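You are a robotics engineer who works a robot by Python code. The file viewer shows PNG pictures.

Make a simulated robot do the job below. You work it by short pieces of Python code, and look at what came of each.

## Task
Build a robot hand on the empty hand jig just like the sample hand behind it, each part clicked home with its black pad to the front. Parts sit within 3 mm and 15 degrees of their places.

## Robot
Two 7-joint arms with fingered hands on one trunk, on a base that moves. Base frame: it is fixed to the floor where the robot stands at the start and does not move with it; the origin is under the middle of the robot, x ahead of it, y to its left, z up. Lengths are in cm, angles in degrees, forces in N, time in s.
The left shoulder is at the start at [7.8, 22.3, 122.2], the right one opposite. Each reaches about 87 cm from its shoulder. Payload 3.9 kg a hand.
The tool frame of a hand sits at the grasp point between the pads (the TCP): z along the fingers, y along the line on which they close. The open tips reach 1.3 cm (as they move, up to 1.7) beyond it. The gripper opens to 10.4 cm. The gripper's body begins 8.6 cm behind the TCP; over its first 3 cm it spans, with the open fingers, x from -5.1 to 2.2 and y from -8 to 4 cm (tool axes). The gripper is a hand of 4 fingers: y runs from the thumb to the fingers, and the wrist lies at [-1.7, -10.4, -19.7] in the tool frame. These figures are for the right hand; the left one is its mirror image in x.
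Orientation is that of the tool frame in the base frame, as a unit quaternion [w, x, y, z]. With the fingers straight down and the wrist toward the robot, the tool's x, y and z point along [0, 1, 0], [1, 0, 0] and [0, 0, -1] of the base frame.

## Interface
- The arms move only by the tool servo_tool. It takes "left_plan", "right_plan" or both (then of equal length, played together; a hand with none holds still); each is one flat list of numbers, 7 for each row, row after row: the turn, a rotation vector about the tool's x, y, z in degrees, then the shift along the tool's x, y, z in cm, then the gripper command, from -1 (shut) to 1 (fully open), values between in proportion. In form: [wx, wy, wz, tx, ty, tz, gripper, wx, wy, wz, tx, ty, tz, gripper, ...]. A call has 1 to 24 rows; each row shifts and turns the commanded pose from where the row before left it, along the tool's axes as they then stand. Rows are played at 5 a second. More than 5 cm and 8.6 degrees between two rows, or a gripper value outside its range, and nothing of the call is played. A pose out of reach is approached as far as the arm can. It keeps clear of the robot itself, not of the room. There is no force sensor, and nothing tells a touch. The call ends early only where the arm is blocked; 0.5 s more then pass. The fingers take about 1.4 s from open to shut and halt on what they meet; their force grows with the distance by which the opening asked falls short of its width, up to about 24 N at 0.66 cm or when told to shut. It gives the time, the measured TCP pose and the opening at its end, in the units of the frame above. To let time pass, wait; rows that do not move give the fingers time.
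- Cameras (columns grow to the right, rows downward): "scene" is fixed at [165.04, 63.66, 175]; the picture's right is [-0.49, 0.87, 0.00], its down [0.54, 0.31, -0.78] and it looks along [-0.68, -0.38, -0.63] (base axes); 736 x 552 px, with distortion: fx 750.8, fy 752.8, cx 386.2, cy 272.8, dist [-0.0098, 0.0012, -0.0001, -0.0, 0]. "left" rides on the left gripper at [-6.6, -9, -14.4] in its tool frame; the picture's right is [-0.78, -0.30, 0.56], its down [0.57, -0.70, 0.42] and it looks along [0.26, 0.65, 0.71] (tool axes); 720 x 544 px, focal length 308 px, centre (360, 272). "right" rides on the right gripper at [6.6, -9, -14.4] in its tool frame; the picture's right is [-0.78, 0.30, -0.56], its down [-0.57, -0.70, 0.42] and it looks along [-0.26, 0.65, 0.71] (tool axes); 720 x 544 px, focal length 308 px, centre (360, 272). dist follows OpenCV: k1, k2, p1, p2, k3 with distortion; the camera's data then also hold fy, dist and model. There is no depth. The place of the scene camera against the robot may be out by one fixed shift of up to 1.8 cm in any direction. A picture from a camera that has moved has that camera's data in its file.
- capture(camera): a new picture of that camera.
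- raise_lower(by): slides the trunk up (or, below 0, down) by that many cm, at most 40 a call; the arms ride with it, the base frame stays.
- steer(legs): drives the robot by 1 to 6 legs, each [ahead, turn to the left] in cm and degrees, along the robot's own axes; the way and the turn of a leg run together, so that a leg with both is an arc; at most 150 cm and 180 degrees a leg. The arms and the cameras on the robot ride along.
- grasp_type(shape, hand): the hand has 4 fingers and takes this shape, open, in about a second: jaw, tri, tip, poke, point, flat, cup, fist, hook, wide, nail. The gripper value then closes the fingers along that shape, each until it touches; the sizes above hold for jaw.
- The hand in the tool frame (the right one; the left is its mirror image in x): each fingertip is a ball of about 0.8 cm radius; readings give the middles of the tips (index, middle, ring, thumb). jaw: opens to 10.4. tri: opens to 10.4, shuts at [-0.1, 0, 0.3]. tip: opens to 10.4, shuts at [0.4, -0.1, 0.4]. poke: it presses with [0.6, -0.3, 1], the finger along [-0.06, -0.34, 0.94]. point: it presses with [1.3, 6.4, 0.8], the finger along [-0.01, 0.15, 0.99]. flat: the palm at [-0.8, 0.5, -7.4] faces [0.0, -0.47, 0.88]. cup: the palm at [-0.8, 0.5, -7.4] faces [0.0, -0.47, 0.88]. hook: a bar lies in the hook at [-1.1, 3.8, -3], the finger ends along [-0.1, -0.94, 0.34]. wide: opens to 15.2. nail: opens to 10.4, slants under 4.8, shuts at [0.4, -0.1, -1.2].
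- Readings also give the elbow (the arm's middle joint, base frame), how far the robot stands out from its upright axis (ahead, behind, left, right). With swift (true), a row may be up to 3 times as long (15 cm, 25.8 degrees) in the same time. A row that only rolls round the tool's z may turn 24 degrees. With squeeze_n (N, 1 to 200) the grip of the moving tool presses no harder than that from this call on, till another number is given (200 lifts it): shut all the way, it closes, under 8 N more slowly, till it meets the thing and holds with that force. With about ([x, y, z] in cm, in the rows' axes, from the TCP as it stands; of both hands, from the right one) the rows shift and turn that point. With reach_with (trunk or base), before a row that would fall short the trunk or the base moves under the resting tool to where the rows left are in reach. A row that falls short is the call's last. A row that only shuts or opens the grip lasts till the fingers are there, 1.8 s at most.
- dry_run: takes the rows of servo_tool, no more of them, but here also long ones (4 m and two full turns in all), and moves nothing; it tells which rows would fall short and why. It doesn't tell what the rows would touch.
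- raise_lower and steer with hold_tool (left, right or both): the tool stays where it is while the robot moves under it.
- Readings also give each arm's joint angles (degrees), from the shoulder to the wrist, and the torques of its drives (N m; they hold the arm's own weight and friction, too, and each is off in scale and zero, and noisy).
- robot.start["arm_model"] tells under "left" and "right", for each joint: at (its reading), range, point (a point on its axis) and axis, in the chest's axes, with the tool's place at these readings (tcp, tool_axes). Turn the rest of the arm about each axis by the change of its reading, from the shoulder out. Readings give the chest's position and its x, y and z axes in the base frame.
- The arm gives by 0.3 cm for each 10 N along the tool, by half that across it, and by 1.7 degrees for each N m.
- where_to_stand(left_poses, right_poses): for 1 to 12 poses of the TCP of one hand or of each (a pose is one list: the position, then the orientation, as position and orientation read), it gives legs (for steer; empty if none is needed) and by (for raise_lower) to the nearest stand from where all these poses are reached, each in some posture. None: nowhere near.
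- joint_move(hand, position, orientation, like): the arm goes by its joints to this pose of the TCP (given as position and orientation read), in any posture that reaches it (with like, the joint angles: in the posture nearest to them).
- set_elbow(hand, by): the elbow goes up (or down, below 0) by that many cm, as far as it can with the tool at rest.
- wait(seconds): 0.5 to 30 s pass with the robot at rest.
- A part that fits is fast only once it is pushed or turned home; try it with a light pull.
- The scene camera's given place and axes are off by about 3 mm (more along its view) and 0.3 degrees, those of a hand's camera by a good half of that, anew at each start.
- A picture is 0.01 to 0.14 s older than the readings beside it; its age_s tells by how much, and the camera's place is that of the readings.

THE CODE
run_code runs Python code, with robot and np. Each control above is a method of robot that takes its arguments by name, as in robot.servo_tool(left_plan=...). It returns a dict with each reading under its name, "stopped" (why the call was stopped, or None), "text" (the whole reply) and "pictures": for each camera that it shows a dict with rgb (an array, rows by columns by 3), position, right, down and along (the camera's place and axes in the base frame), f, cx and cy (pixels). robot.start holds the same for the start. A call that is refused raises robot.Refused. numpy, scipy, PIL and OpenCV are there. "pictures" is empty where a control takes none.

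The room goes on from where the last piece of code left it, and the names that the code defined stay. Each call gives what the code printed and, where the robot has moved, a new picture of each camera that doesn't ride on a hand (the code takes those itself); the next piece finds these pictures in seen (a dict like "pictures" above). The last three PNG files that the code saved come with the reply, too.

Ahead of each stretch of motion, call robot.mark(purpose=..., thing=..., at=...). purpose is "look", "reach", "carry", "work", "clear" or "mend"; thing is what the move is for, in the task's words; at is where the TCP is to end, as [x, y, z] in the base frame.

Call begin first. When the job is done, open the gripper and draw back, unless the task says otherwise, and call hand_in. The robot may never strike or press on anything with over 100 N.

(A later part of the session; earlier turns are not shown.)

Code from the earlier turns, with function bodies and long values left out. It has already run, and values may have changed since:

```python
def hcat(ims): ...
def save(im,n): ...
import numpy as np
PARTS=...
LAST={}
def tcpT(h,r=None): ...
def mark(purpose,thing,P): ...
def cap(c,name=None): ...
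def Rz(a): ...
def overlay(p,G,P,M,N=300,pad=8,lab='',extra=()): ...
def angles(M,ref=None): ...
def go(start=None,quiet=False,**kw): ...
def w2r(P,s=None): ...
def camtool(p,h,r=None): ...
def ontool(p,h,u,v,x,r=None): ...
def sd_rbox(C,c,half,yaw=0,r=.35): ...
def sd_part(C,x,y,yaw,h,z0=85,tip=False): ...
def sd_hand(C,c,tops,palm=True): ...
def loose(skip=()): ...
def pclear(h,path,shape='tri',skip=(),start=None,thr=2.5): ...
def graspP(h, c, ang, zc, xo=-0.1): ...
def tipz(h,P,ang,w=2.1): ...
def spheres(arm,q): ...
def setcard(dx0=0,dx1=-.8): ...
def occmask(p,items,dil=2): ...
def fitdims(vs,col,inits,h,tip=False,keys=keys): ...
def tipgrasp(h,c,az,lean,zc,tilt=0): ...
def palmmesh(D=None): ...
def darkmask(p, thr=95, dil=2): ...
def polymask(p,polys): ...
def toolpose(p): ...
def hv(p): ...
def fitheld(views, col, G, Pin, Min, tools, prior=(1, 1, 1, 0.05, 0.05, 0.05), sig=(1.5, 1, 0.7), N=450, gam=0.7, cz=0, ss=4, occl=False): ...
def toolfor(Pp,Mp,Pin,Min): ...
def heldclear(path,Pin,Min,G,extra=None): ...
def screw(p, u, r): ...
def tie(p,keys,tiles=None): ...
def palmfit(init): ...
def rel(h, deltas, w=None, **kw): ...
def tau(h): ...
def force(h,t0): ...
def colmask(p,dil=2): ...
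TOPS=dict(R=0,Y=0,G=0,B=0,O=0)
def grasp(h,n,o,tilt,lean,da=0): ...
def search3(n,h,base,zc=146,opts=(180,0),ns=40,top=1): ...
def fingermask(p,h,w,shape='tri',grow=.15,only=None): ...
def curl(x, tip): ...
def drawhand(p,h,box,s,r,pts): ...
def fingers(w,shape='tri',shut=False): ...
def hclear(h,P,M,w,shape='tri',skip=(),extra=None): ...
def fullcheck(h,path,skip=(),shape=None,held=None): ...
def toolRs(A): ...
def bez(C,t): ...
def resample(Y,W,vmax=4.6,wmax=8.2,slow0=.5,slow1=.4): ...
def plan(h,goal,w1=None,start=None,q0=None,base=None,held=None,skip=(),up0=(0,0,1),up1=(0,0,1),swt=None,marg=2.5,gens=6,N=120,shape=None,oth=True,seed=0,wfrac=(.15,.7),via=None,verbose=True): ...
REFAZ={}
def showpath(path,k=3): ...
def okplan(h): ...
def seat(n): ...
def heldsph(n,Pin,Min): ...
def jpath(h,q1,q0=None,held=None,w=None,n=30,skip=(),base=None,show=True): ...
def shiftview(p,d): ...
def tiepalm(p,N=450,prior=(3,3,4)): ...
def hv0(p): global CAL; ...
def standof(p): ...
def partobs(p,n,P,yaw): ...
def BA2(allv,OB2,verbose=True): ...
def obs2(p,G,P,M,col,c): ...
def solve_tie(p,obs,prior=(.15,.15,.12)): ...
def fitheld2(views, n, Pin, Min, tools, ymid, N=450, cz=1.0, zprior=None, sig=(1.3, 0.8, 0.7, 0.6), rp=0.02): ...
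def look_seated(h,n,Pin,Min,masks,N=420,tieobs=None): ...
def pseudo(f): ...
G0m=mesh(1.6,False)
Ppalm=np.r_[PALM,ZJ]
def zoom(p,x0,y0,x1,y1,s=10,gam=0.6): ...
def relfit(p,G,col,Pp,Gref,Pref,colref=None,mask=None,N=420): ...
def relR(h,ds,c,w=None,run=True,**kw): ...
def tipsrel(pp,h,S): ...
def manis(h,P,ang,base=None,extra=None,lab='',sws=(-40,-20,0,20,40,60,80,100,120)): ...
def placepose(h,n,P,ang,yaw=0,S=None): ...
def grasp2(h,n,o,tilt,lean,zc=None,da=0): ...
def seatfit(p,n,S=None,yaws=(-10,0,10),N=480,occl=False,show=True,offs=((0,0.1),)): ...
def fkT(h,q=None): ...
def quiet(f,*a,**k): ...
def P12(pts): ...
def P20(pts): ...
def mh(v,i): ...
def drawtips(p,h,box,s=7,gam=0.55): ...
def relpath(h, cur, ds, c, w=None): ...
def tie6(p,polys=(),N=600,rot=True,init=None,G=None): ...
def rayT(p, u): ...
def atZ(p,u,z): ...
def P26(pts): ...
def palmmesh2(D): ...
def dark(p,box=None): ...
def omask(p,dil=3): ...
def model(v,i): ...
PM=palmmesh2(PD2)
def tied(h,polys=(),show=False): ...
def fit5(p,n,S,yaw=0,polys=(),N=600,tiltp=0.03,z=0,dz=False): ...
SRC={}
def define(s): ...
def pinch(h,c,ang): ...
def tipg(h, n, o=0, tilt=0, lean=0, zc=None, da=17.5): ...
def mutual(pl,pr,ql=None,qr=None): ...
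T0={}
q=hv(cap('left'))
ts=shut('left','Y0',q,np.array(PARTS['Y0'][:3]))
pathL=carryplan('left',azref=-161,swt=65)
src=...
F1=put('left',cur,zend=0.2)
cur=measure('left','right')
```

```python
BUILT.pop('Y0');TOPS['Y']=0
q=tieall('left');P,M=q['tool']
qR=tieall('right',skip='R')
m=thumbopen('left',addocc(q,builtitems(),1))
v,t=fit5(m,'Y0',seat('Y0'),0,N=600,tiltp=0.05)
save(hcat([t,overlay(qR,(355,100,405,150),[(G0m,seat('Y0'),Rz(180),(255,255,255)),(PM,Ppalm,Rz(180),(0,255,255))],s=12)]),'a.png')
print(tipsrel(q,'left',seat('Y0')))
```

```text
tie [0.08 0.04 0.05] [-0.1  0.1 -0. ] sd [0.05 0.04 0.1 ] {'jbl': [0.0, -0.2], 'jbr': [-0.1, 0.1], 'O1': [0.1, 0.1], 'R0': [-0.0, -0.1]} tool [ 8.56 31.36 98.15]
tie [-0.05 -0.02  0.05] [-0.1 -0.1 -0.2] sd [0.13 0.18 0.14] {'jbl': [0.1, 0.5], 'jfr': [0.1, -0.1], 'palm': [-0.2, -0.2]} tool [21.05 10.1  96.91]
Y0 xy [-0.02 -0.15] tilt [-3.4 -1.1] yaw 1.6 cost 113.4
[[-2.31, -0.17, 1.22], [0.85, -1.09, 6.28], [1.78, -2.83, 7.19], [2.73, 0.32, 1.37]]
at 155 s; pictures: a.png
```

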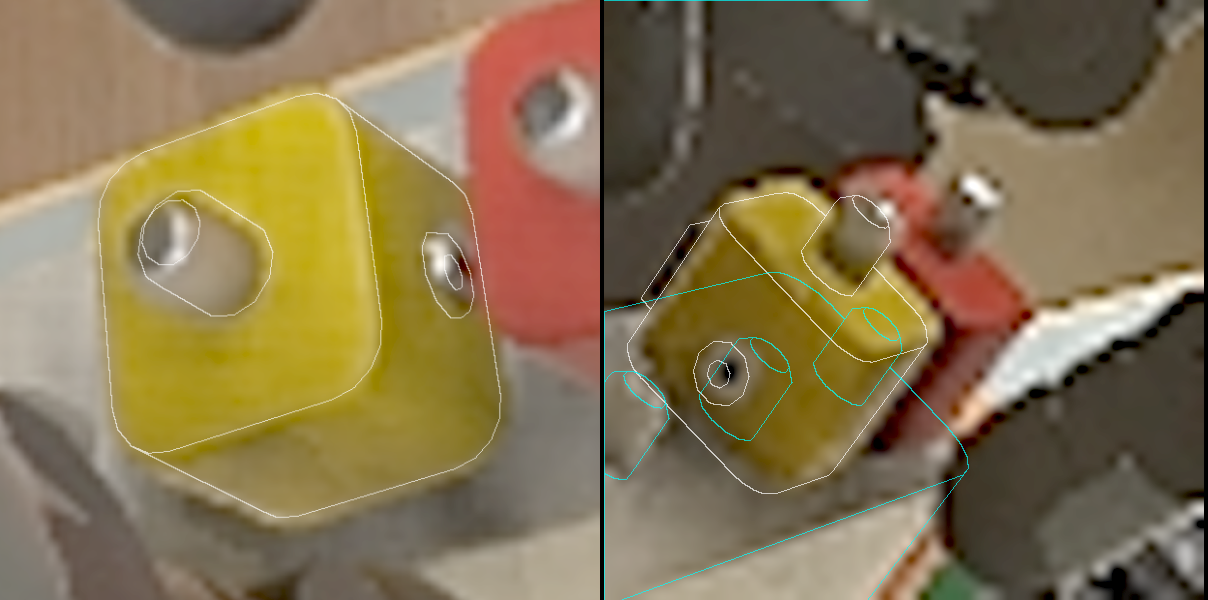

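```python
define('''
def click(h,tb,gap=0.0,depth=0.74,lift=0.22,Fmin=12.0):
    # gap: commanded height of the part over its seat now
    n=HELD[h][0];mark('work',label(n),tcpT(h)[0]-[0,0,gap+0.1])
    d=gap+depth;rel(h,[(0,0,-d*0.4),(0,0,-d*0.75),(0,0,-d)]);F=force(h,tb);print(' pressed',round(d,2),F.round(1),end=';')
    if -F[2]<Fmin:
        e=min(0.35,max(0.12,(Fmin+1.5+F[2])/19));rel(h,[(0,0,-e)]);F=force(h,tb);print(' more',round(e,2),F.round(1),end=';')
    pa=hv(cap(h));fa=np.array(LAST[h+'_fingertips'])[[0,3]]
    d=-F[2]/19.5+lift;rel(h,[(0,0,d*0.55),(0,0,d)]);F2=force(h,tb);print(' pulled',round(d,2),F2.round(1),end=';')
    pb=hv(cap(h));print(' tips',fa.tolist(),np.array(LAST[h+'_fingertips'])[[0,3]].tolist())
    return F2,pa,pb
def rise(h,pa,pb,skip=''):
    # how far the held part moved between the pressed and the pulled picture, against the built hand
    n,a,b=HELD[h];out=[]
    for p in (pa,pb):
        q=tieall(h,p,held=HELD[h],show=False,skip=skip);S=seat(n);G=mesh(H[n],n[1]=='3')
        m=addocc(polymask(q,hm(h)),nearer(q,n,S),1);P,M=q['tool'];Mr=M@b
        r=roi2(m,G,S,Mr,7);par=parent(n)
        if par:
            o=occmask(m,[(*stack(n[0]),np.eye(3))],2)['occ']*(1-cv2.erode(occmask(m,[(G,S,Mr)],0)['occ'],np.ones((5,5))));m=dict(m,occ=np.maximum(m['occ'],o))
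        d,e1,e2=basis(q,S+[0,0,H[n]/2]);sh,v,t=tie2(m,G,S,Mr,n[0],N=420,sig=(3,2,1.3,0.7,0.7),pr=0.1);out.append((v[1]/e2[2],P[2],t))
    print(' part height pressed %.2f pulled %.2f; hand rose %.2f'%(out[0][0],out[1][0],out[1][1]-out[0][1]))
    return out[1][0]-out[0][0],[o[2] for o in out]
def finish(h,gap,second=None,w=3.4,skip='',depth=0.74,auto=True):
    n=HELD[h][0];F2,pa,pb=click(h,T0[h],gap,depth)
    up,ts=rise(h,pa,pb,skip)
    save(vcat([hcat([zoom(p,*boxz(h),s=6) for p in (pa,pb)]),hcat(ts)]),'b.png')
    P,M=measure(h,second,skip=skip);_,a,b=HELD[h];d=P+M@a-seat(n);yaw=Rot.from_matrix(M@b@Rz(180).T).as_rotvec(degrees=True)[2]
    if auto and F2[2]>2.2 and abs(yaw)<7 and up<0.1: release(h,float(yaw),w);return True
    print('NOT released');return False
''')
mark('mend',label('Y0'),P-[0,0,0.3])
rel('left',[(0,0,-0.3,2.8)]);T0['left']=tau('left');rel('left',[(0,0,0,0)])
q=tieall('left',show=False);P,M=q['tool']
HELD['left']=('Y0',M.T@(seat('Y0')+[0,0,0.05]-P),M.T@Rz(180))
cur=measure('left','right',skip='');print(force('left',T0['left']).round(1))
```

```text
tie [ 0.12 -0.   -0.01] [-0.   0.1 -0.1] sd [0.06 0.04 0.12] {'jbl': [-0.0, -0.1], 'O1': [0.2, 0.1], 'R0': [-0.1, -0.0]} tool [ 8.46 31.51 97.8 ]
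tie [ 0.03 -0.03  0.05] [-0.1 -0.1  0.1] sd [0.12 0.2  0.15] {'jbl': [-0.3, -0.0], 'jbr': [0.3, 0.3], 'palm': [-0.0, -0.3]} tool [21.12 10.14 96.95]
held Y0 d [ 0.05  0.12 -0.09] [-1.1 -0.6 11.1] costs [(110, 11), (111, 11), (111, 11)] | bottom rel seat [-0.11 -0.08  0.15] rot [  0.3   0.9 -11.1]
 in hand: shift [ 0.04  0.13 -0.09] turn [ -0.3  -0.9 -11.1] tips in part [[1.39, 0.05, 0.81], [-1.76, -0.07, 1.04]]
[ 1.4 -1.6 -1.2]
at 157 s; pictures: scene, a.png
```

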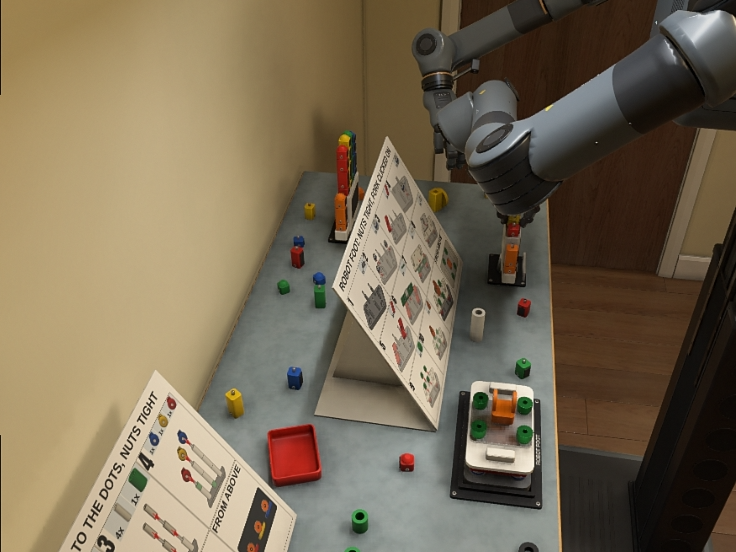

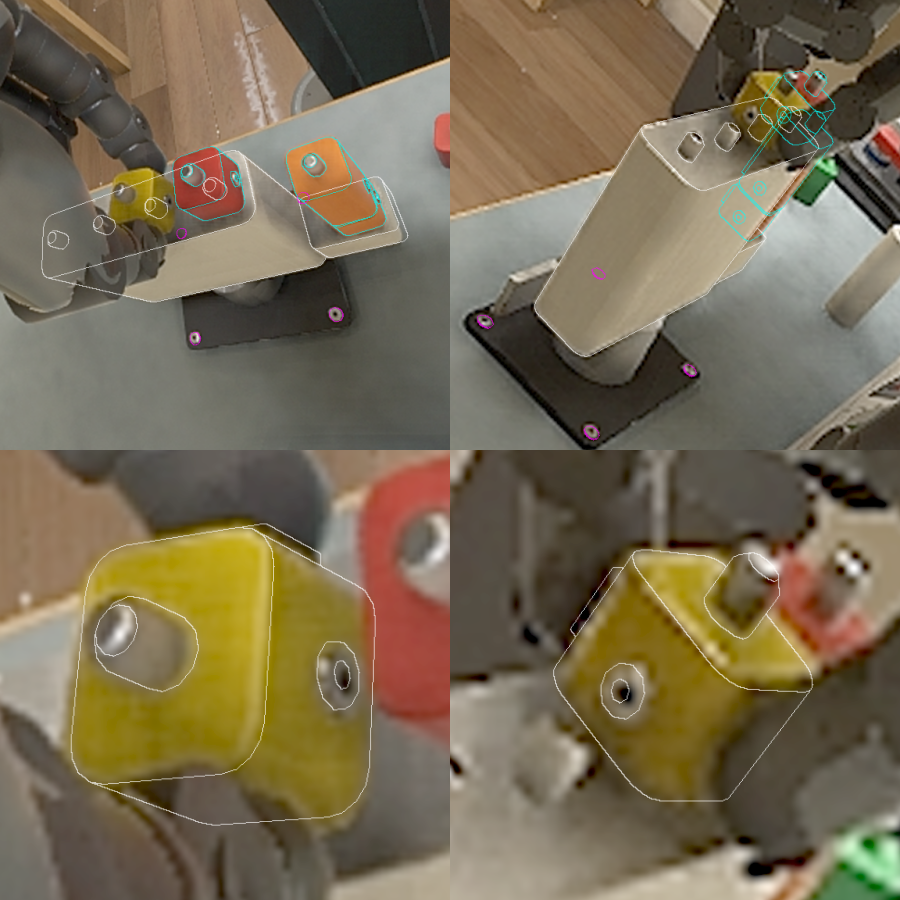

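```python
define('''
def turn(h,cur,deg,dz=0.0,dxy=(0,0)):
    n=HELD[h][0];k=int(max(1,np.ceil(abs(deg)/6.5)))
    path=relpath(h,cur,[(dxy[0]*(i+1)/k,dxy[1]*(i+1)/k,dz*(i+1)/k,(0,0,deg*(i+1)/k)) for i in range(k)],seat(n),w=0)
    go(start={h:cur},quiet=True,**{h:path});print('turned',deg,LAST[h+'_fingertips'][0],LAST[h+'_fingertips'][3])
''')
print(LAST['left_fingertips'])
turn('left',cur,10,dz=0.05,dxy=(0.03,0.03));T0['left']=tau('left')
cur=measure('left','right')
```

```text
[[-0.82, 1.44, 0.33], [1.14, -0.38, -5.15], [3.12, -0.61, -5.95], [0.53, -1.42, 0.18]]
turned 10 [-0.86, 1.54, 0.38] [0.29, -1.43, 0.16]
tie [ 0.11  0.1  -0.06] [ 0.  -0.1  0.1] sd [0.05 0.05 0.12] {'jbl': [0.0, 0.1], 'O1': [-0.1, -0.1], 'R0': [0.1, 0.0]} tool [ 8.5  31.48 97.84]
tie [-0.02 -0.01  0.07] [-0.1 -0.3 -0.1] sd [0.12 0.19 0.15] {'jbl': [-0.1, 0.4], 'jbr': [0.3, 0.0], 'palm': [-0.2, -0.3]} tool [21.08 10.17 96.97]
held Y0 d [-0.02 -0.04 -0.  ] [-7.6 -1.6 11.7] costs [(182, 12), (183, 11), (190, -7)] | bottom rel seat [-0.17 -0.13  0.21] rot [ -1.4   8.  -13.1]
 in hand: shift [-0.05  0.06 -0.01] turn [  1.7  -7.  -12. ] tips in part [[1.45, 0.41, 0.56], [-1.51, -0.57, 1.25]]
at 157 s; pictures: scene, a.png
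```

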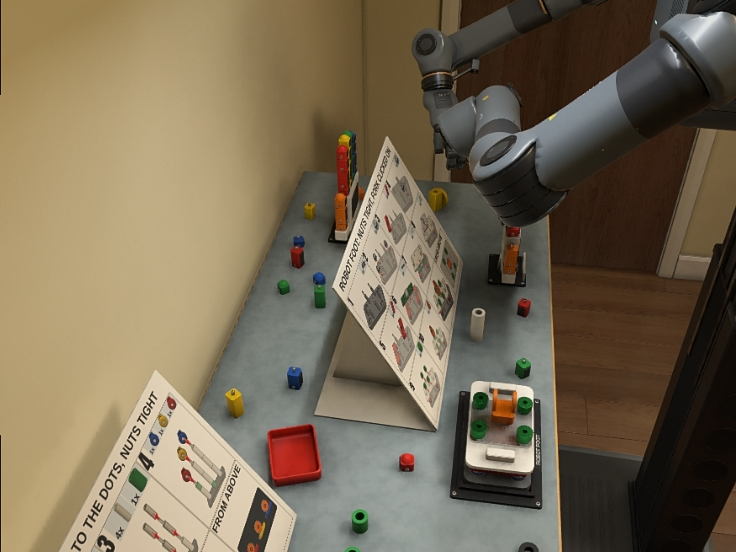

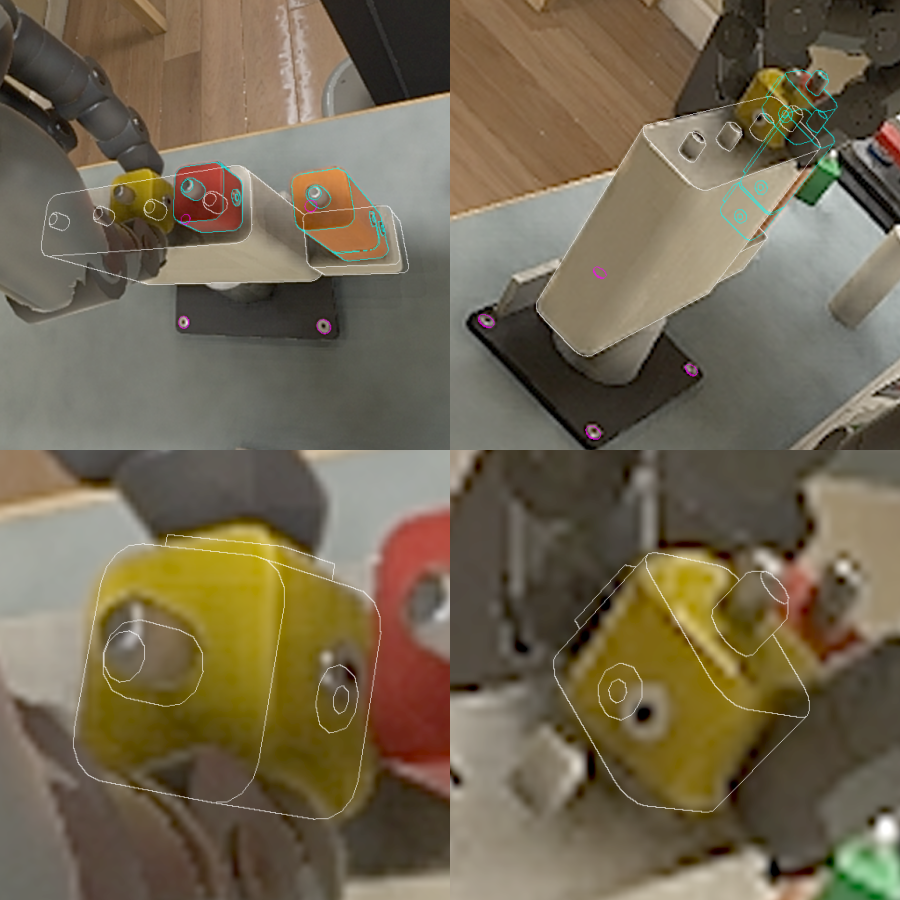

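```python
define('''
def onpeg(h,second=None,z=0.1,yaws=(-12,-6,0,6,12),N=480,skip='',name='a.png',q=None):
    n=HELD[h][0];q=q or tieall(h,held=HELD[h],N=N,skip=skip,show=False);P,M=q['tool'];S=seat(n);G=mesh(H[n],n[1]=='3')
    views=[addocc(polymask(q,hm(h)),nearer(q,n,S),1)]
    if second=='scene':
        s=shiftview(capS(),-SBS2);views.append(addocc(scenemask(s,h,(P,M),S+[0,0,H[n]/2]),nearer(s,n,S),1))
    elif second:
        s=tieall(second,held=HELD.get(second),skip=skip,show=False)
        views.append(addocc(handocc(second,scenemask(s,h,(P,M),S+[0,0,H[n]/2]),HELD.get(second)),nearer(s,n,S),1))
    if parent(n):
        for i,p in enumerate(views):
            o=occmask(p,[(*stack(n[0]),np.eye(3))],2)['occ']*(1-cv2.erode(occmask(p,[(G,S+[0,0,z],Rz(180))],0)['occ'],np.ones((3,3))))
            views[i]=dict(p,occ=np.maximum(p['occ'],o))
    def m(v,i): return (G,S+[0,0,z]+v[:3],Rot.from_rotvec([v[3],v[4],0],degrees=True).as_matrix()@Rz(180+v[5]))
    res=[]
    for y in yaws:
        v,cst=fit2(views,n[0],m,[0,0,0,0,0,y],[0.04]*3+[1.]*3,prior=(4,4,2 if second else 8,0.25,0.25,0.005),sig=(2,1.3,0.8,0.7),ss=5,mean=np.zeros(6));res.append((cst,v))
    res.sort(key=lambda r:r[0]);v=res[0][1];_,Pp,Mp=m(v,0);HELD[h]=(n,M.T@(Pp-P),M.T@Mp)
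    print('on peg',n,'pos',(Pp-S).round(2),'tilt',v[3:5].round(1),'yaw',v[5].round(1),[(round(c),round(x[5],1)) for c,x in res],'tips',LAST[h+'_fingertips'][0],LAST[h+'_fingertips'][3])
    save(hcat([q['tile']]+[ov2(p,*m(v,0),N=N,pad=8,gam=0.55) for p in views]),name);return (P,M),v[5],(Pp-S)
''')
cur,yaw,dp=onpeg('left','right')
```

```text
on peg Y0 pos [-0.05 -0.01  0.26] tilt [2.1 0.5] yaw 4.3 [(185, np.float64(4.3)), (188, np.float64(3.8)), (195, np.float64(-12.1)), (201, np.float64(-12.3)), (201, np.float64(-12.3))] tips [-0.86, 1.54, 0.38] [0.29, -1.43, 0.16]
at 157 s; pictures: a.png
```

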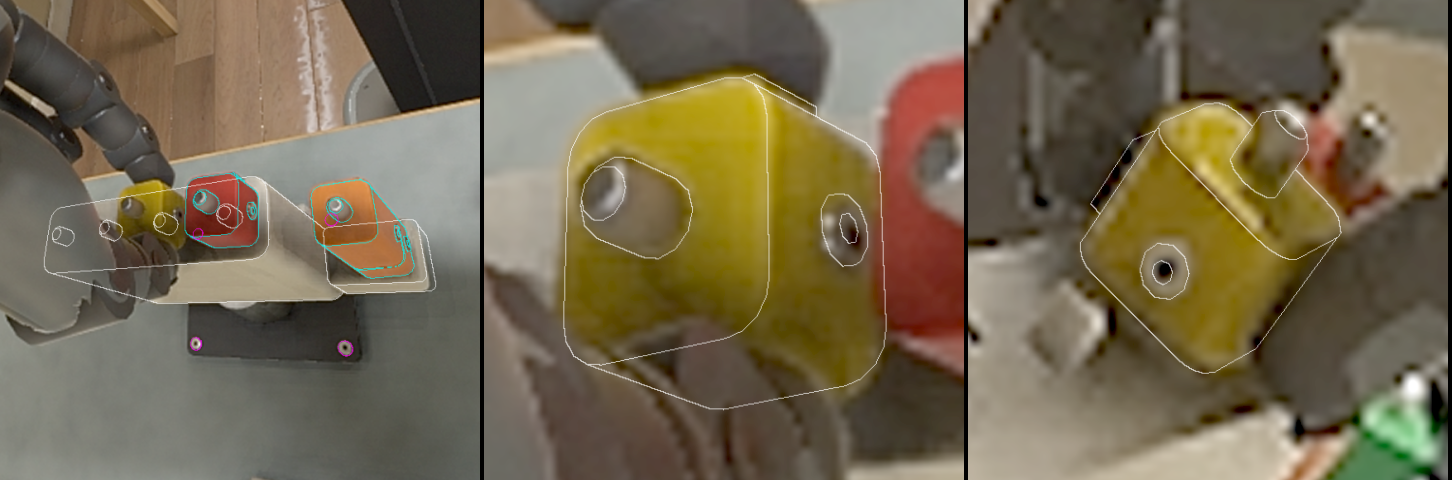

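```python
turn('left',cur,-6,dz=-0.1);T0['left']=tau('left')
cur,yaw,dp=onpeg('left','right',yaws=(-6,0,6))
if abs(yaw)<4: finish('left',0.1,'right',auto=False)
```

```text
turned -6 [-0.86, 1.54, 0.38] [0.29, -1.43, 0.16]
on peg Y0 pos [-0.06 -0.05  0.16] tilt [0.  0.5] yaw -4.5 [(127, np.float64(-4.5)), (127, np.float64(-4.3)), (128, np.float64(-4.1))] tips [-0.86, 1.54, 0.38] [0.29, -1.43, 0.16]
at 158 s; pictures: scene, a.png
```

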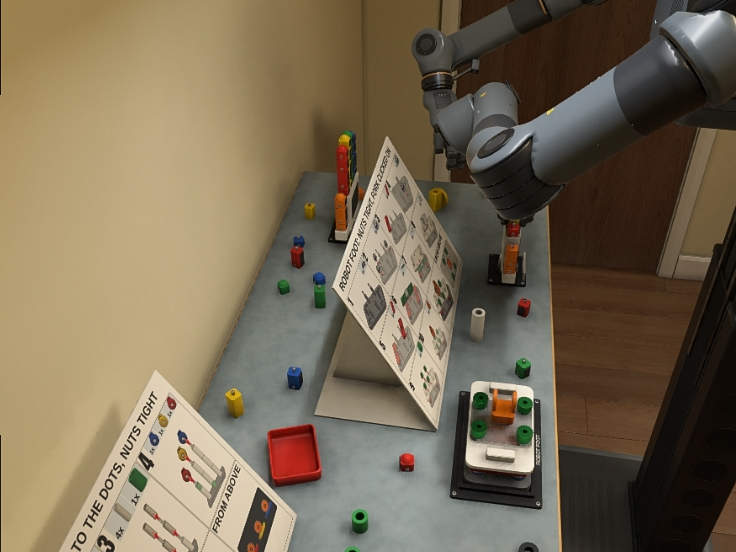

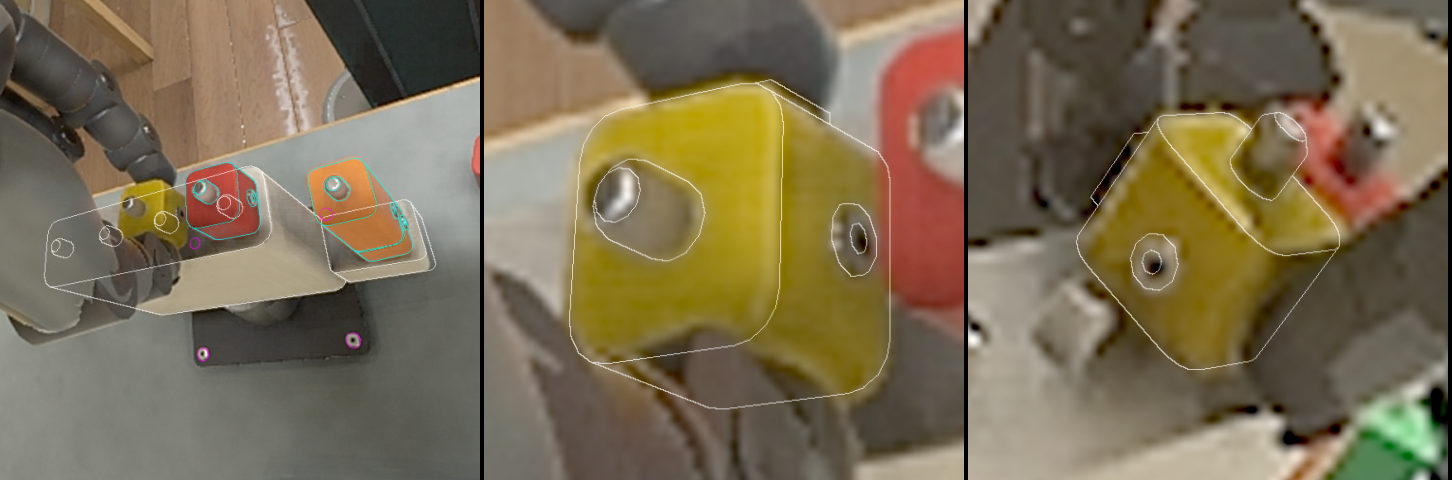

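```python
finish('left',0.14,'right',auto=False)
```

```text
pressed 0.88 [  0.3  -1.9 -14.1]; pulled 0.94 [ 0.4  0.2 -0.3]; tips [[-0.85, 1.42, 0.39], [0.17, -1.48, 0.27]] [[-0.86, 1.56, 0.42], [-0.07, -1.56, 0.21]]
 part height pressed 0.03 pulled 0.22; hand rose 0.36
tie [ 0.15  0.07 -0.01] [ 0.1 -0.  -0.1] sd [0.06 0.04 0.12] {'jbl': [0.0, -0.0], 'O1': [0.0, 0.2], 'R0': [-0.1, -0.1]} tool [ 8.55 31.35 97.82]
tie [-0.05 -0.14  0.1 ] [-0.1 -0.3 -0.1] sd [0.12 0.21 0.18] {'jbl': [0.1, 0.3], 'jbr': [0.1, 0.2], 'palm': [-0.2, -0.6]} tool [21.11 10.03 96.97]
held Y0 d [-0.18 -0.07  0.03] [  1.7  -1.1 -13.8] costs [(113, -14), (113, -13), (125, -10)] | bottom rel seat [-0.    0.07  0.19] rot [ 1.6 -0.2  9.4]
 in hand: shift [-0.2  -0.09  0.02] turn [-1.5  0.7 13.8] tips in part [[1.55, -0.06, 0.73], [-1.67, 0.12, 0.93]]
NOT released
at 160 s; pictures: scene, b.png, a.png
```

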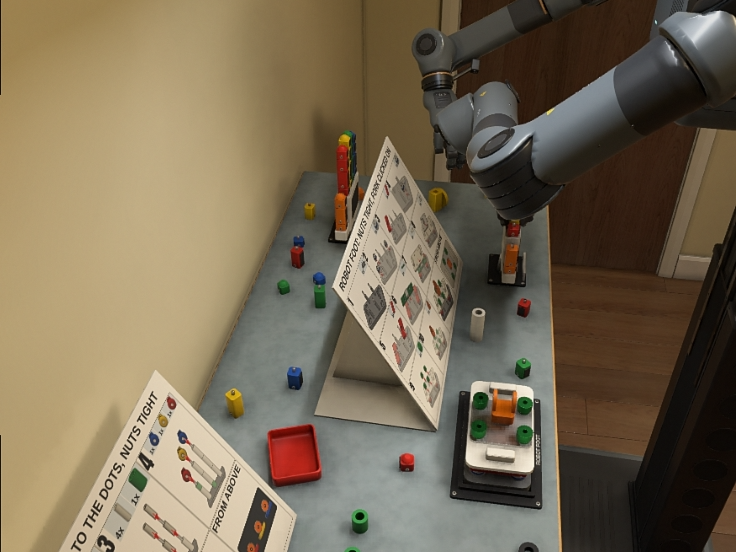

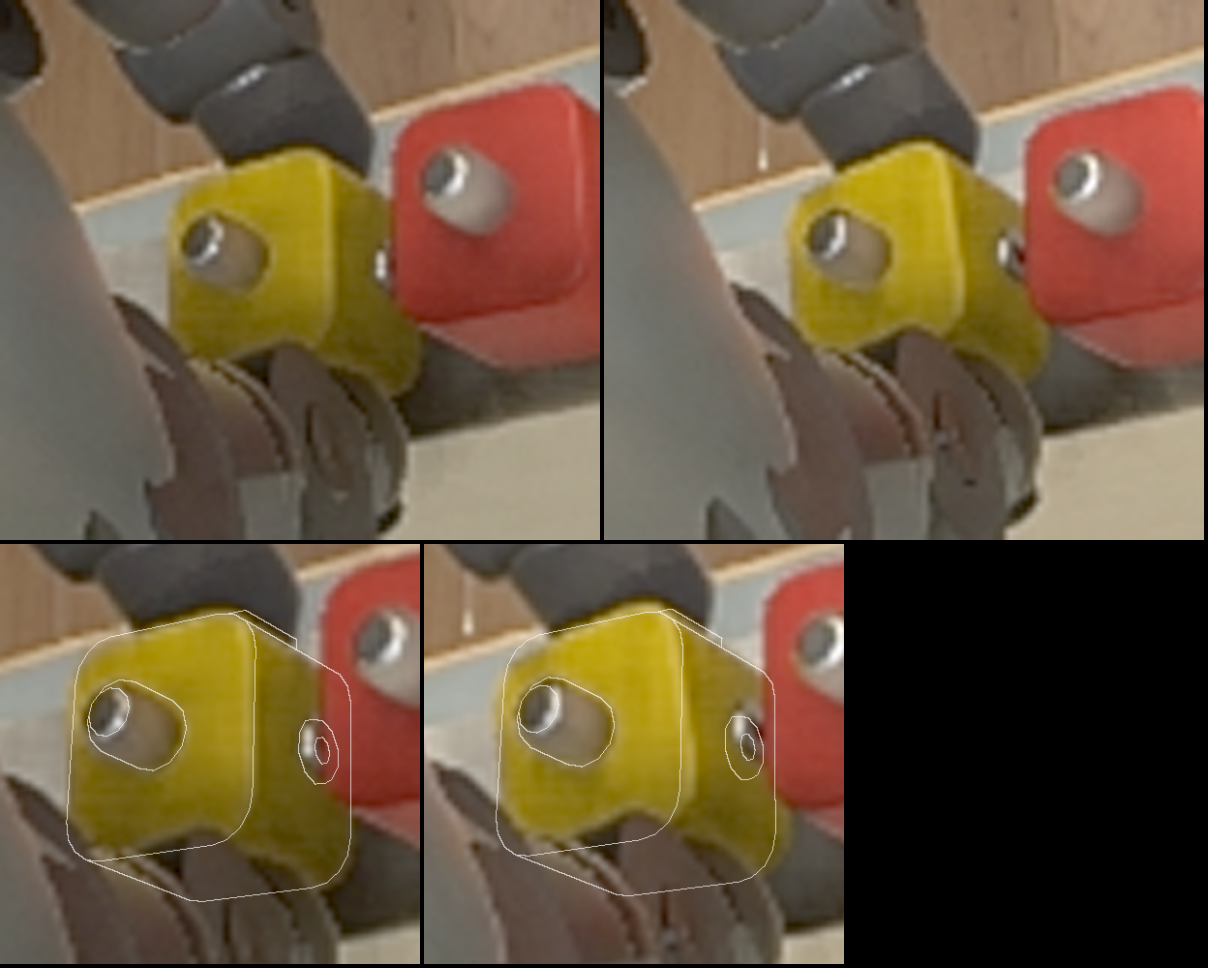

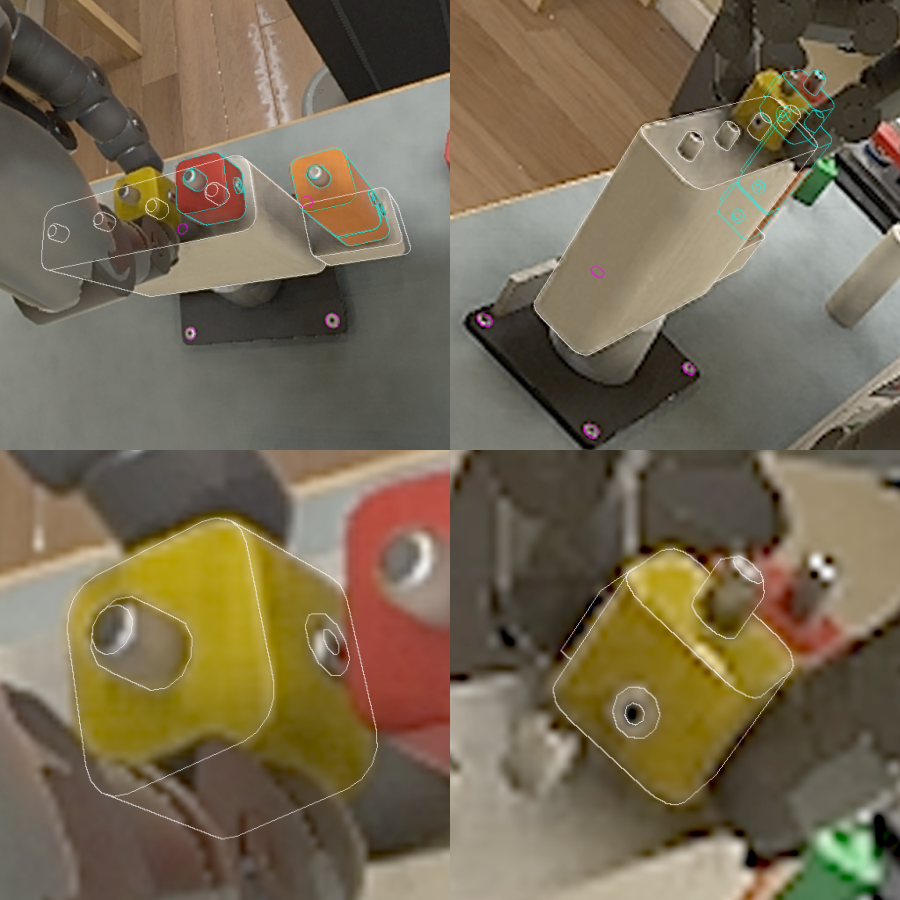

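```python
cur,yaw,dp=onpeg('left','right',yaws=(3,9,14),z=0.2)
turn('left',cur,-yaw-1.0,dz=-0.08)
cur,yaw,dp=onpeg('left','right',yaws=(-5,0,5),z=0.12)
```

```text
on peg Y0 pos [-0.01  0.04  0.17] tilt [0.9 0.1] yaw 9.0 [(119, np.float64(9.0)), (119, np.float64(9.2)), (120, np.float64(9.3))] tips [-0.86, 1.56, 0.42] [-0.07, -1.56, 0.21]
turned -10.00886164622798 [-0.86, 1.56, 0.42] [-0.1, -1.61, 0.25]
on peg Y0 pos [-0.04  0.01  0.16] tilt [-1.2  0.8] yaw -2.5 [(67, np.float64(-2.5)), (68, np.float64(-2.6)), (68, np.float64(-2.0))] tips [-0.86, 1.56, 0.42] [-0.1, -1.61, 0.25]
at 160 s; pictures: scene, a.png
```

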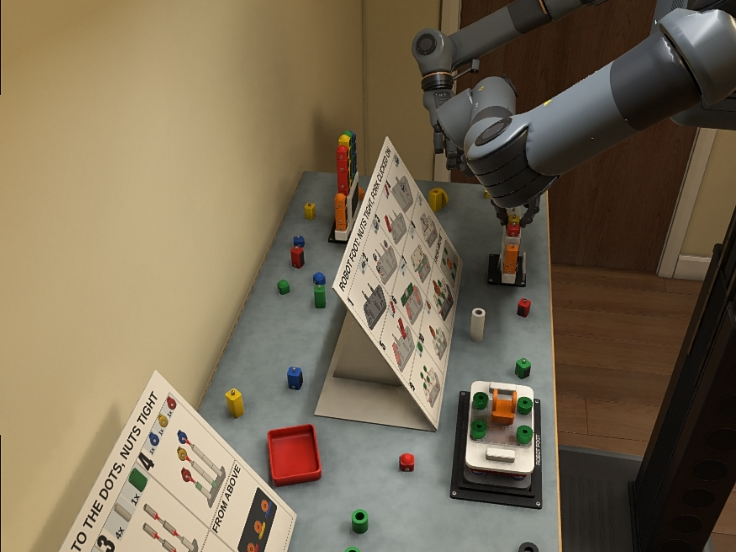

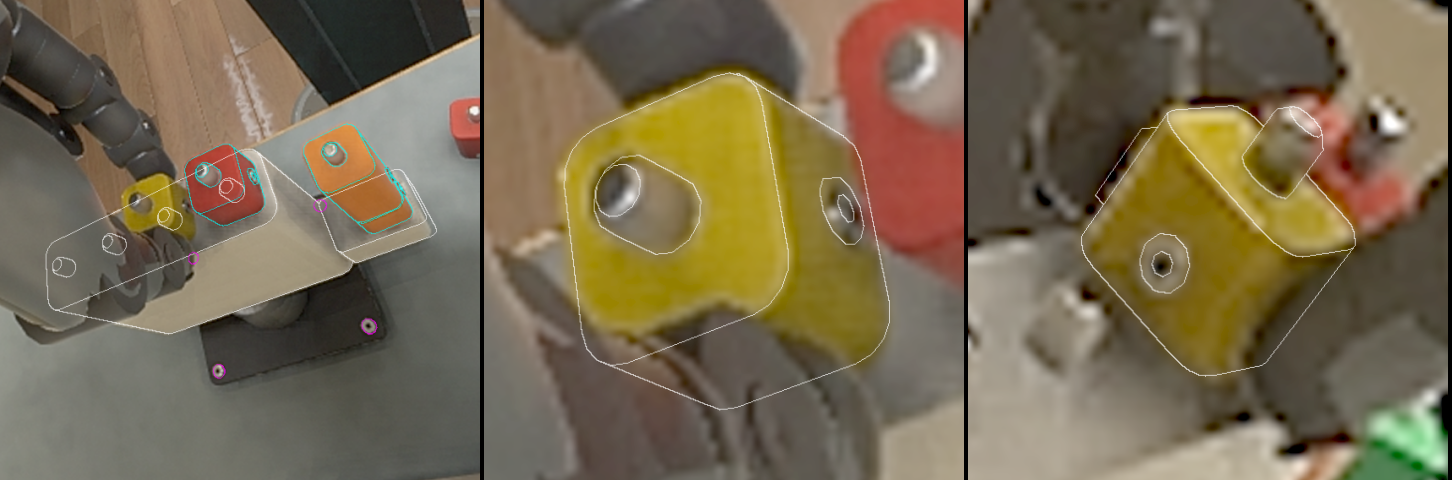

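```python
P,M=cur;S=seat('Y0')
mark('work',label('Y0'),P+[0,0,2])
rel('left',[(0,0,0,2.9)])
q=tieall('left',show=False);P,M=q['tool']
Pt,Mt=pinch('left',S+[0,0,0.15+2.27+0.58+0.4],angles(M,-165))
path=[(P+[0,0,1.2],M,2.9),(Pt+[0,0,0.1],M,2.0),(Pt+[0,0,0.1],M,0.8),(Pt,M,0.1),(Pt,M,0.1)]
go(left=path,start={'left':(P,M)},quiet=True)
HELD.pop('left');BUILT['Y0']=(S+[0,0,0.13],-2.)
q=tieall('left',skip='Y');qR=tieall('right',skip='RY')
print(LAST['left_fingertips'],LAST['left_gripper_width'],tipsrel(q,'left',S))
def side(qR,items,box=(355,95,410,150)): return overlay(qR,box,items+[(PM,Ppalm,Rz(180),(0,255,255))],s=12)
save(hcat([zoom(q,*boxz('left'),s=7),side(qR,[(G0m,S,Rz(178),(255,255,255))])]),'a.png')
```

```text
tie [ 0.01  0.13 -0.02] [-0.1 -0.1  0. ] sd [0.06 0.04 0.12] {'jbl': [0.0, -0.0], 'jbr': [-0.2, 0.2], 'O1': [0.0, 0.3], 'R0': [-0.4, 0.0], 'palm': [3.2, -1.4]} tool [  8.11  31.31 100.08]
tie [-0.07 -0.07 -0.02] [-0.1 -0.1 -0.2] sd [0.13 0.19 0.14] {'jbl': [0.1, 0.6], 'jfr': [0.1, -0.2], 'palm': [-0.2, -0.2]} tool [21.07 10.11 96.92]
[[-0.68, 0.36, 0.4], [1.12, -0.46, -4.59], [3.03, -0.74, -5.38], [0.04, -0.75, 0.34]] 0.0 [[-0.7, 0.16, 3.19], [0.42, -1.28, 8.24], [1.04, -3.08, 9.1], [0.52, -0.35, 3.27]]
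at 164 s; pictures: scene, a.png
```

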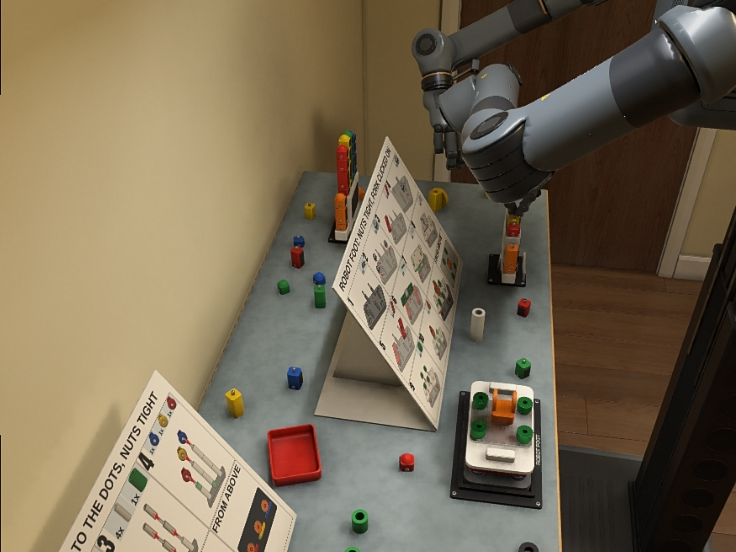

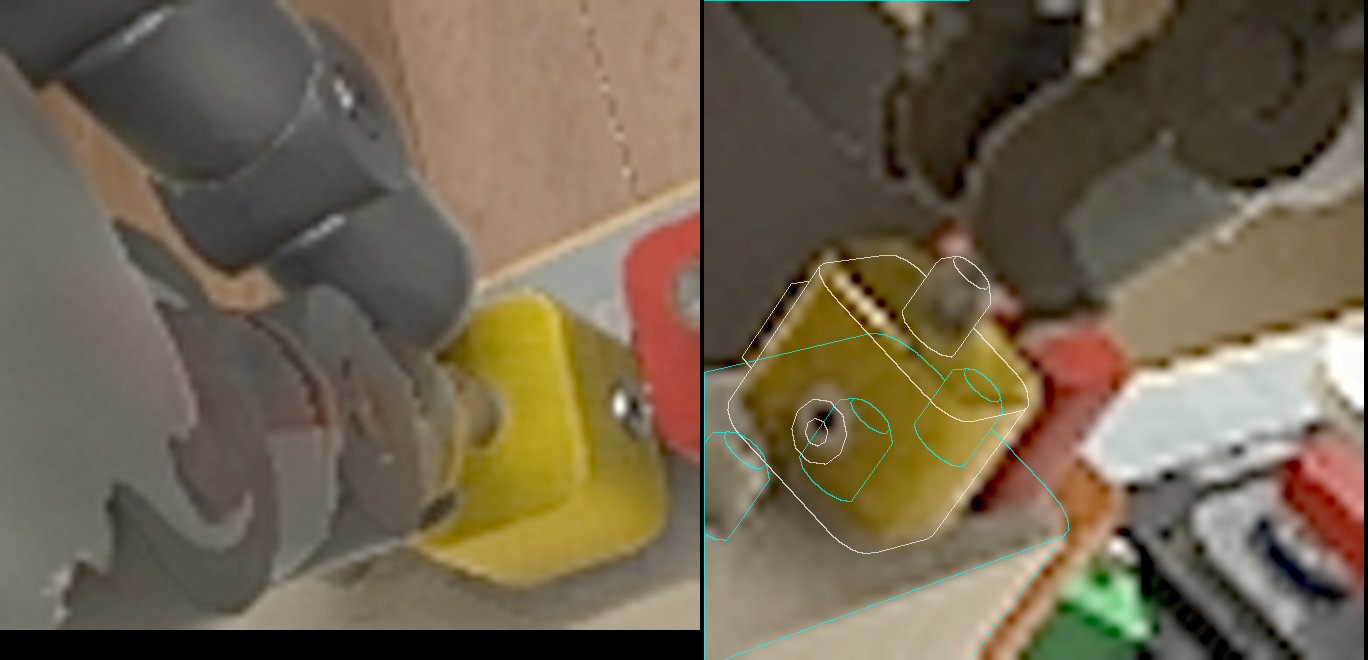

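```python
tb=tau('left');ims=[qR]
for ds in ([(0.09,0.1,-0.2),(0.09,0.1,-0.5),(0.09,0.1,-0.72)],[(0,0,-0.25),(0,0,-0.5)]):
    rel('left',ds);q=tieall('left',skip='Y',show=False,usepalm=False)
    print(force('left',tb).round(1),tipsrel(q,'left',S)[::3])
    ims.append(shiftview(hv(cap('right')),0*S));ims[-1]=dict(qR,rgb=ims[-1]['rgb'])
save(hcat([overlay(p,(360,100,405,145),[(G0m,S,Rz(178),(255,255,255))],s=12) for p in ims]),'a.png')
```

```text
[-0.2  0.3 -0.1] [[0.73, 0.51, 3.05], [-0.42, -0.7, 3.19]]
[-0.4 -0.9 -8.6] [[0.72, 0.42, 2.75], [-0.33, -0.69, 2.93]]
at 166 s; pictures: scene, a.png
```

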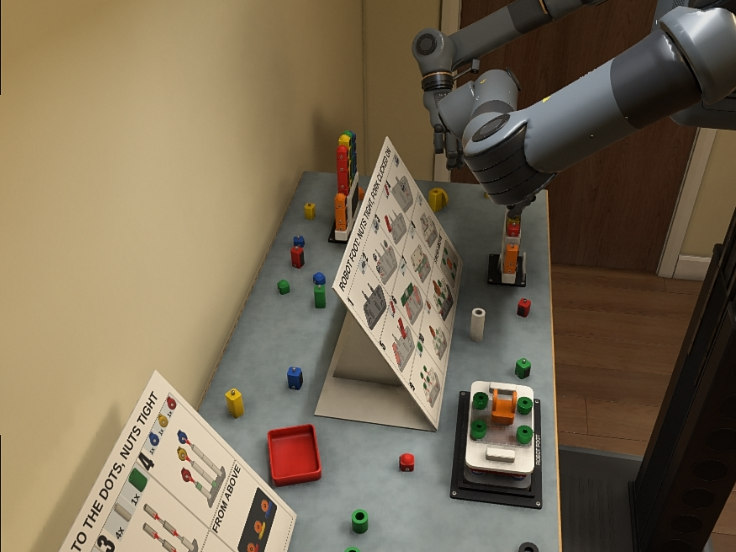

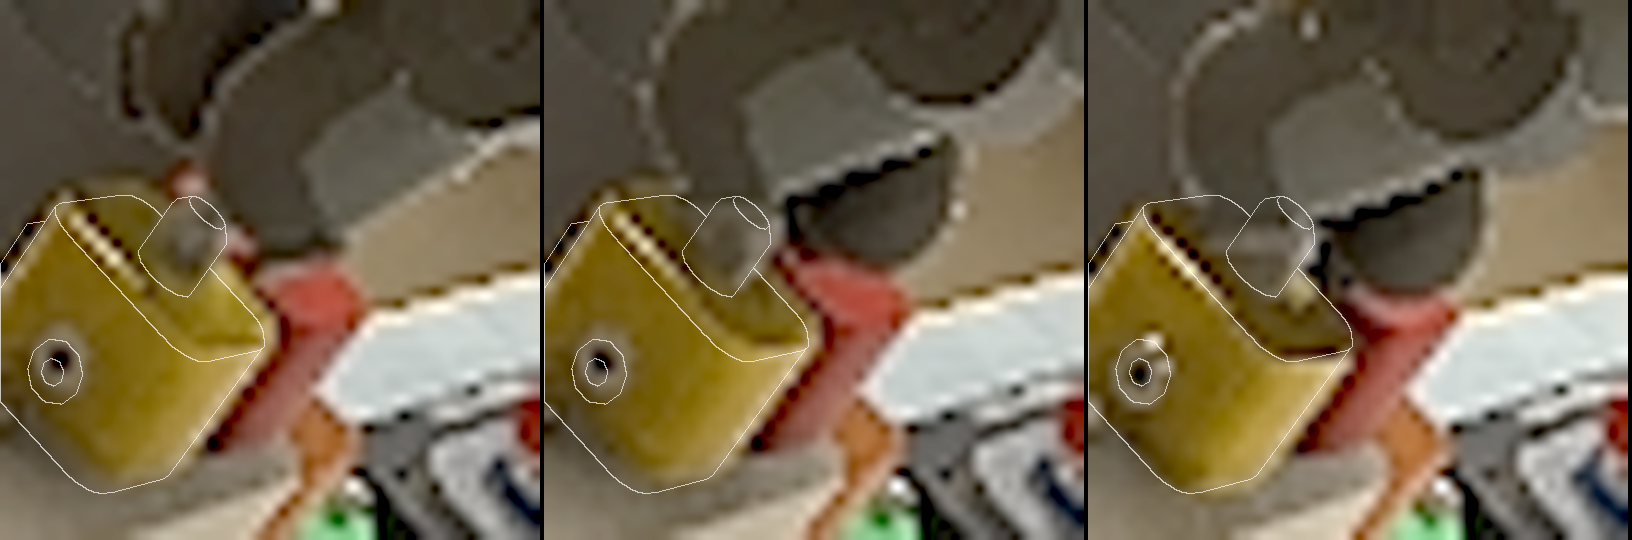

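```python
ims=[]
rel('left',[(0,0,-0.3)]);print(force('left',tb).round(1),LAST['left_fingertips']);ims.append(dict(qR,rgb=hv(cap('right'))['rgb']))
mark('clear',label('Y0'),tcpT('left')[0]+[0,0,2])
rel('left',[(0,0,0.6,0.1),(0,0,1.4,0.8),(0,0,2.2,2.5)]);print(force('left',tb).round(1));ims.append(dict(qR,rgb=hv(cap('right'))['rgb']))
q=tieall('left',skip='Y',usepalm=False)
v,t=fit5(thumbopen('left',q),'Y0',S,0,N=540,tiltp=0.3)
save(hcat([overlay(p,(360,100,405,145),[(G0m,S,Rz(178),(255,255,255))],s=12) for p in ims]+[t]),'a.png')
```

```text
[ -1.3   0.3 -10.9] [[-0.52, -1.05, -0.27], [1.1, -0.23, -5.66], [3.01, -0.4, -6.46], [0.51, 0.52, -0.18]]
[0.1 0.6 0.9]
tie [0.07 0.1  0.06] [-0.1  0.1 -0.2] sd [0.07 0.04 0.13] {'jbl': [0.2, -0.1], 'jbr': [-0.4, -0.0], 'O1': [0.0, 0.1], 'R0': [0.0, -0.0]} tool [  8.25  31.49 100.89]
Y0 xy [ 0.   -0.01] tilt [-0.6 -0.1] yaw -3.1 cost 66.3
at 168 s; pictures: scene, a.png
```

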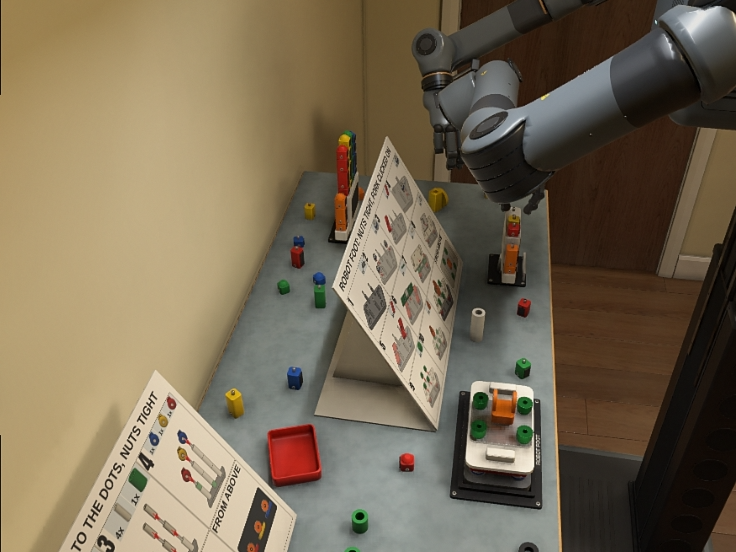

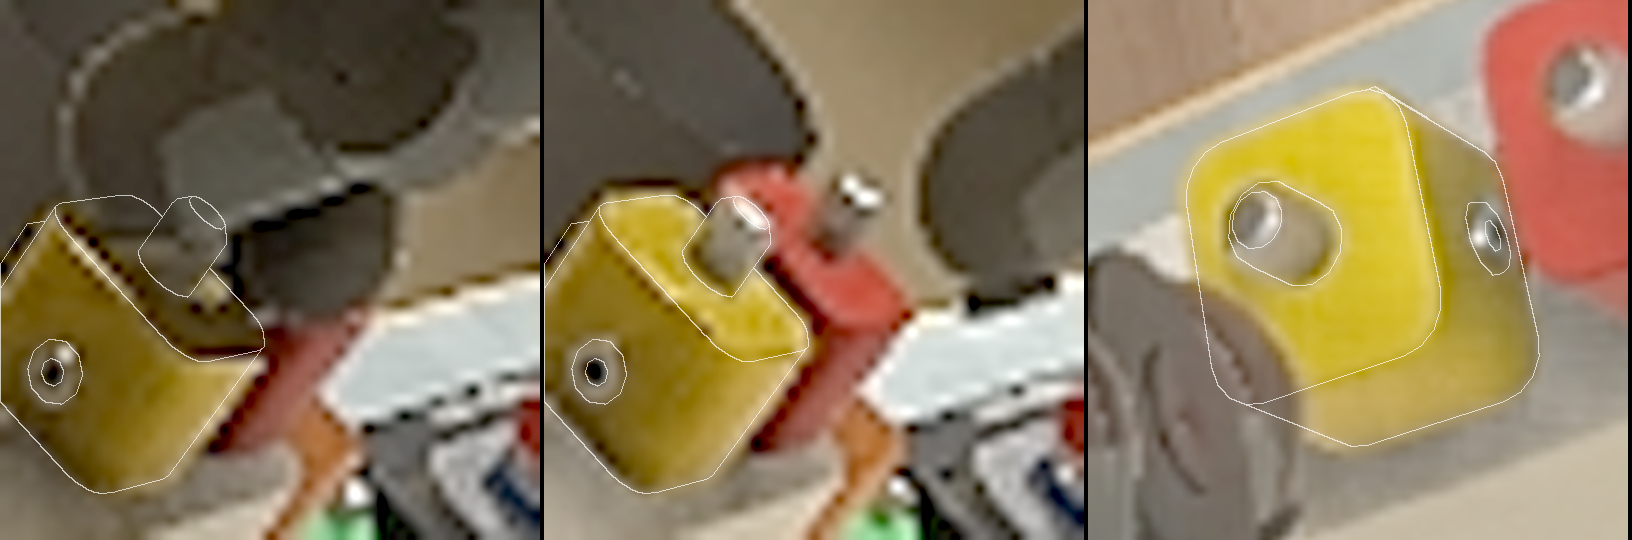

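```python
BUILT['Y0']=(S.copy(),-3.);TOPS['Y']=1.6
define(SRC['tipg'].replace("zc=0.98 if H[n]<1.8 else max(1.05,H[n]-1.0)","zc=1.2 if H[n]<2.1 else max(1.2,H[n]-1.0)"))
for dx,zc in ((20,146),(22.5,146),(20,148.4),(22.5,148.4),(22.5,142)):
    print(dx,zc);c=tsearch('B0','left',baseAt(dx,zc),opts=(90,-90,0,180),tilts=(-12,-6,0,6,12),leans=(0,8,15,22),top=3,zc=1.3,w=2.9,ns=60)
print({k:v for k,v in LAST.items() if 'stand' in k or 'base' in k or 'trunk' in k or 'chest' in k})
```

```text
20 146
B0 l o90- t-12 l15 az306 sw107 arm 2.3st hand 1.3lo cf23 [  58.    8. -124.   45.  -55.  -22.  148.]
B0 l o90+ t0 l8 az306 sw132 arm 1.1wa hand 1.1wa cf23 [  70.   -0. -121.   44. -141.   11. -115.]
22.5 146
B0 l o90- t-6 l15 az306 sw103 arm 1.8sa hand 1.7lo cf22 [  59.    9. -125.   56.  -29.  -26.  122.]
B0 l o90+ t0 l8 az306 sw88 arm 1.1wa hand 1.1wa cf16 [  51.   11.  -88.   53. -148.   21. -148.]
20 148.4
B0 l o90- t-6 l15 az306 sw101 arm 1.7ca hand 1.7lo cf23 [  54.    3. -124.   37.  -45.  -17.  137.]
B0 l o90+ t0 l8 az306 sw138 arm 1.1wa hand 1.1wa cf17 [  66.   -6. -129.   31. -126.    5. -124.]
22.5 148.4
B0 l o90- t-6 l15 az306 sw93 arm 1.6ca hand 1.7lo cf28 [  52.    7. -119.   46.  -38.  -22.  122.]
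B0 l o90+ t0 l8 az306 sw101 arm 1.1wa hand 1.1wa cf17 [  55.    5.  -98.   44. -147.   16. -140.]
22.5 142
B0 l o90- t-6 l15 az306 sw104 arm 1.8sa hand 1.7lo cf23 [  64.   14. -124.   69.  -22.  -31.  114.]
B0 l o90+ t0 l8 az306 sw89 arm 1.1wa hand 1.1wa cf16 [  55.   16.  -88.   64. -148.   27. -144.]
{'trunk travel left (down, up)': [-91.2, 2.8], 'stands out': [54.6, 24.3, 31.0, 52.4], 'chest position': [54.54, 58.59, 146.03], 'chest axes': [[0.3303, -0.9439, -0.0001], [0.9439, 0.3303, 0.0004], [-0.0003, -0.0002, 1.0]]}
at 168 s; pictures: none, as the robot has not moved
```

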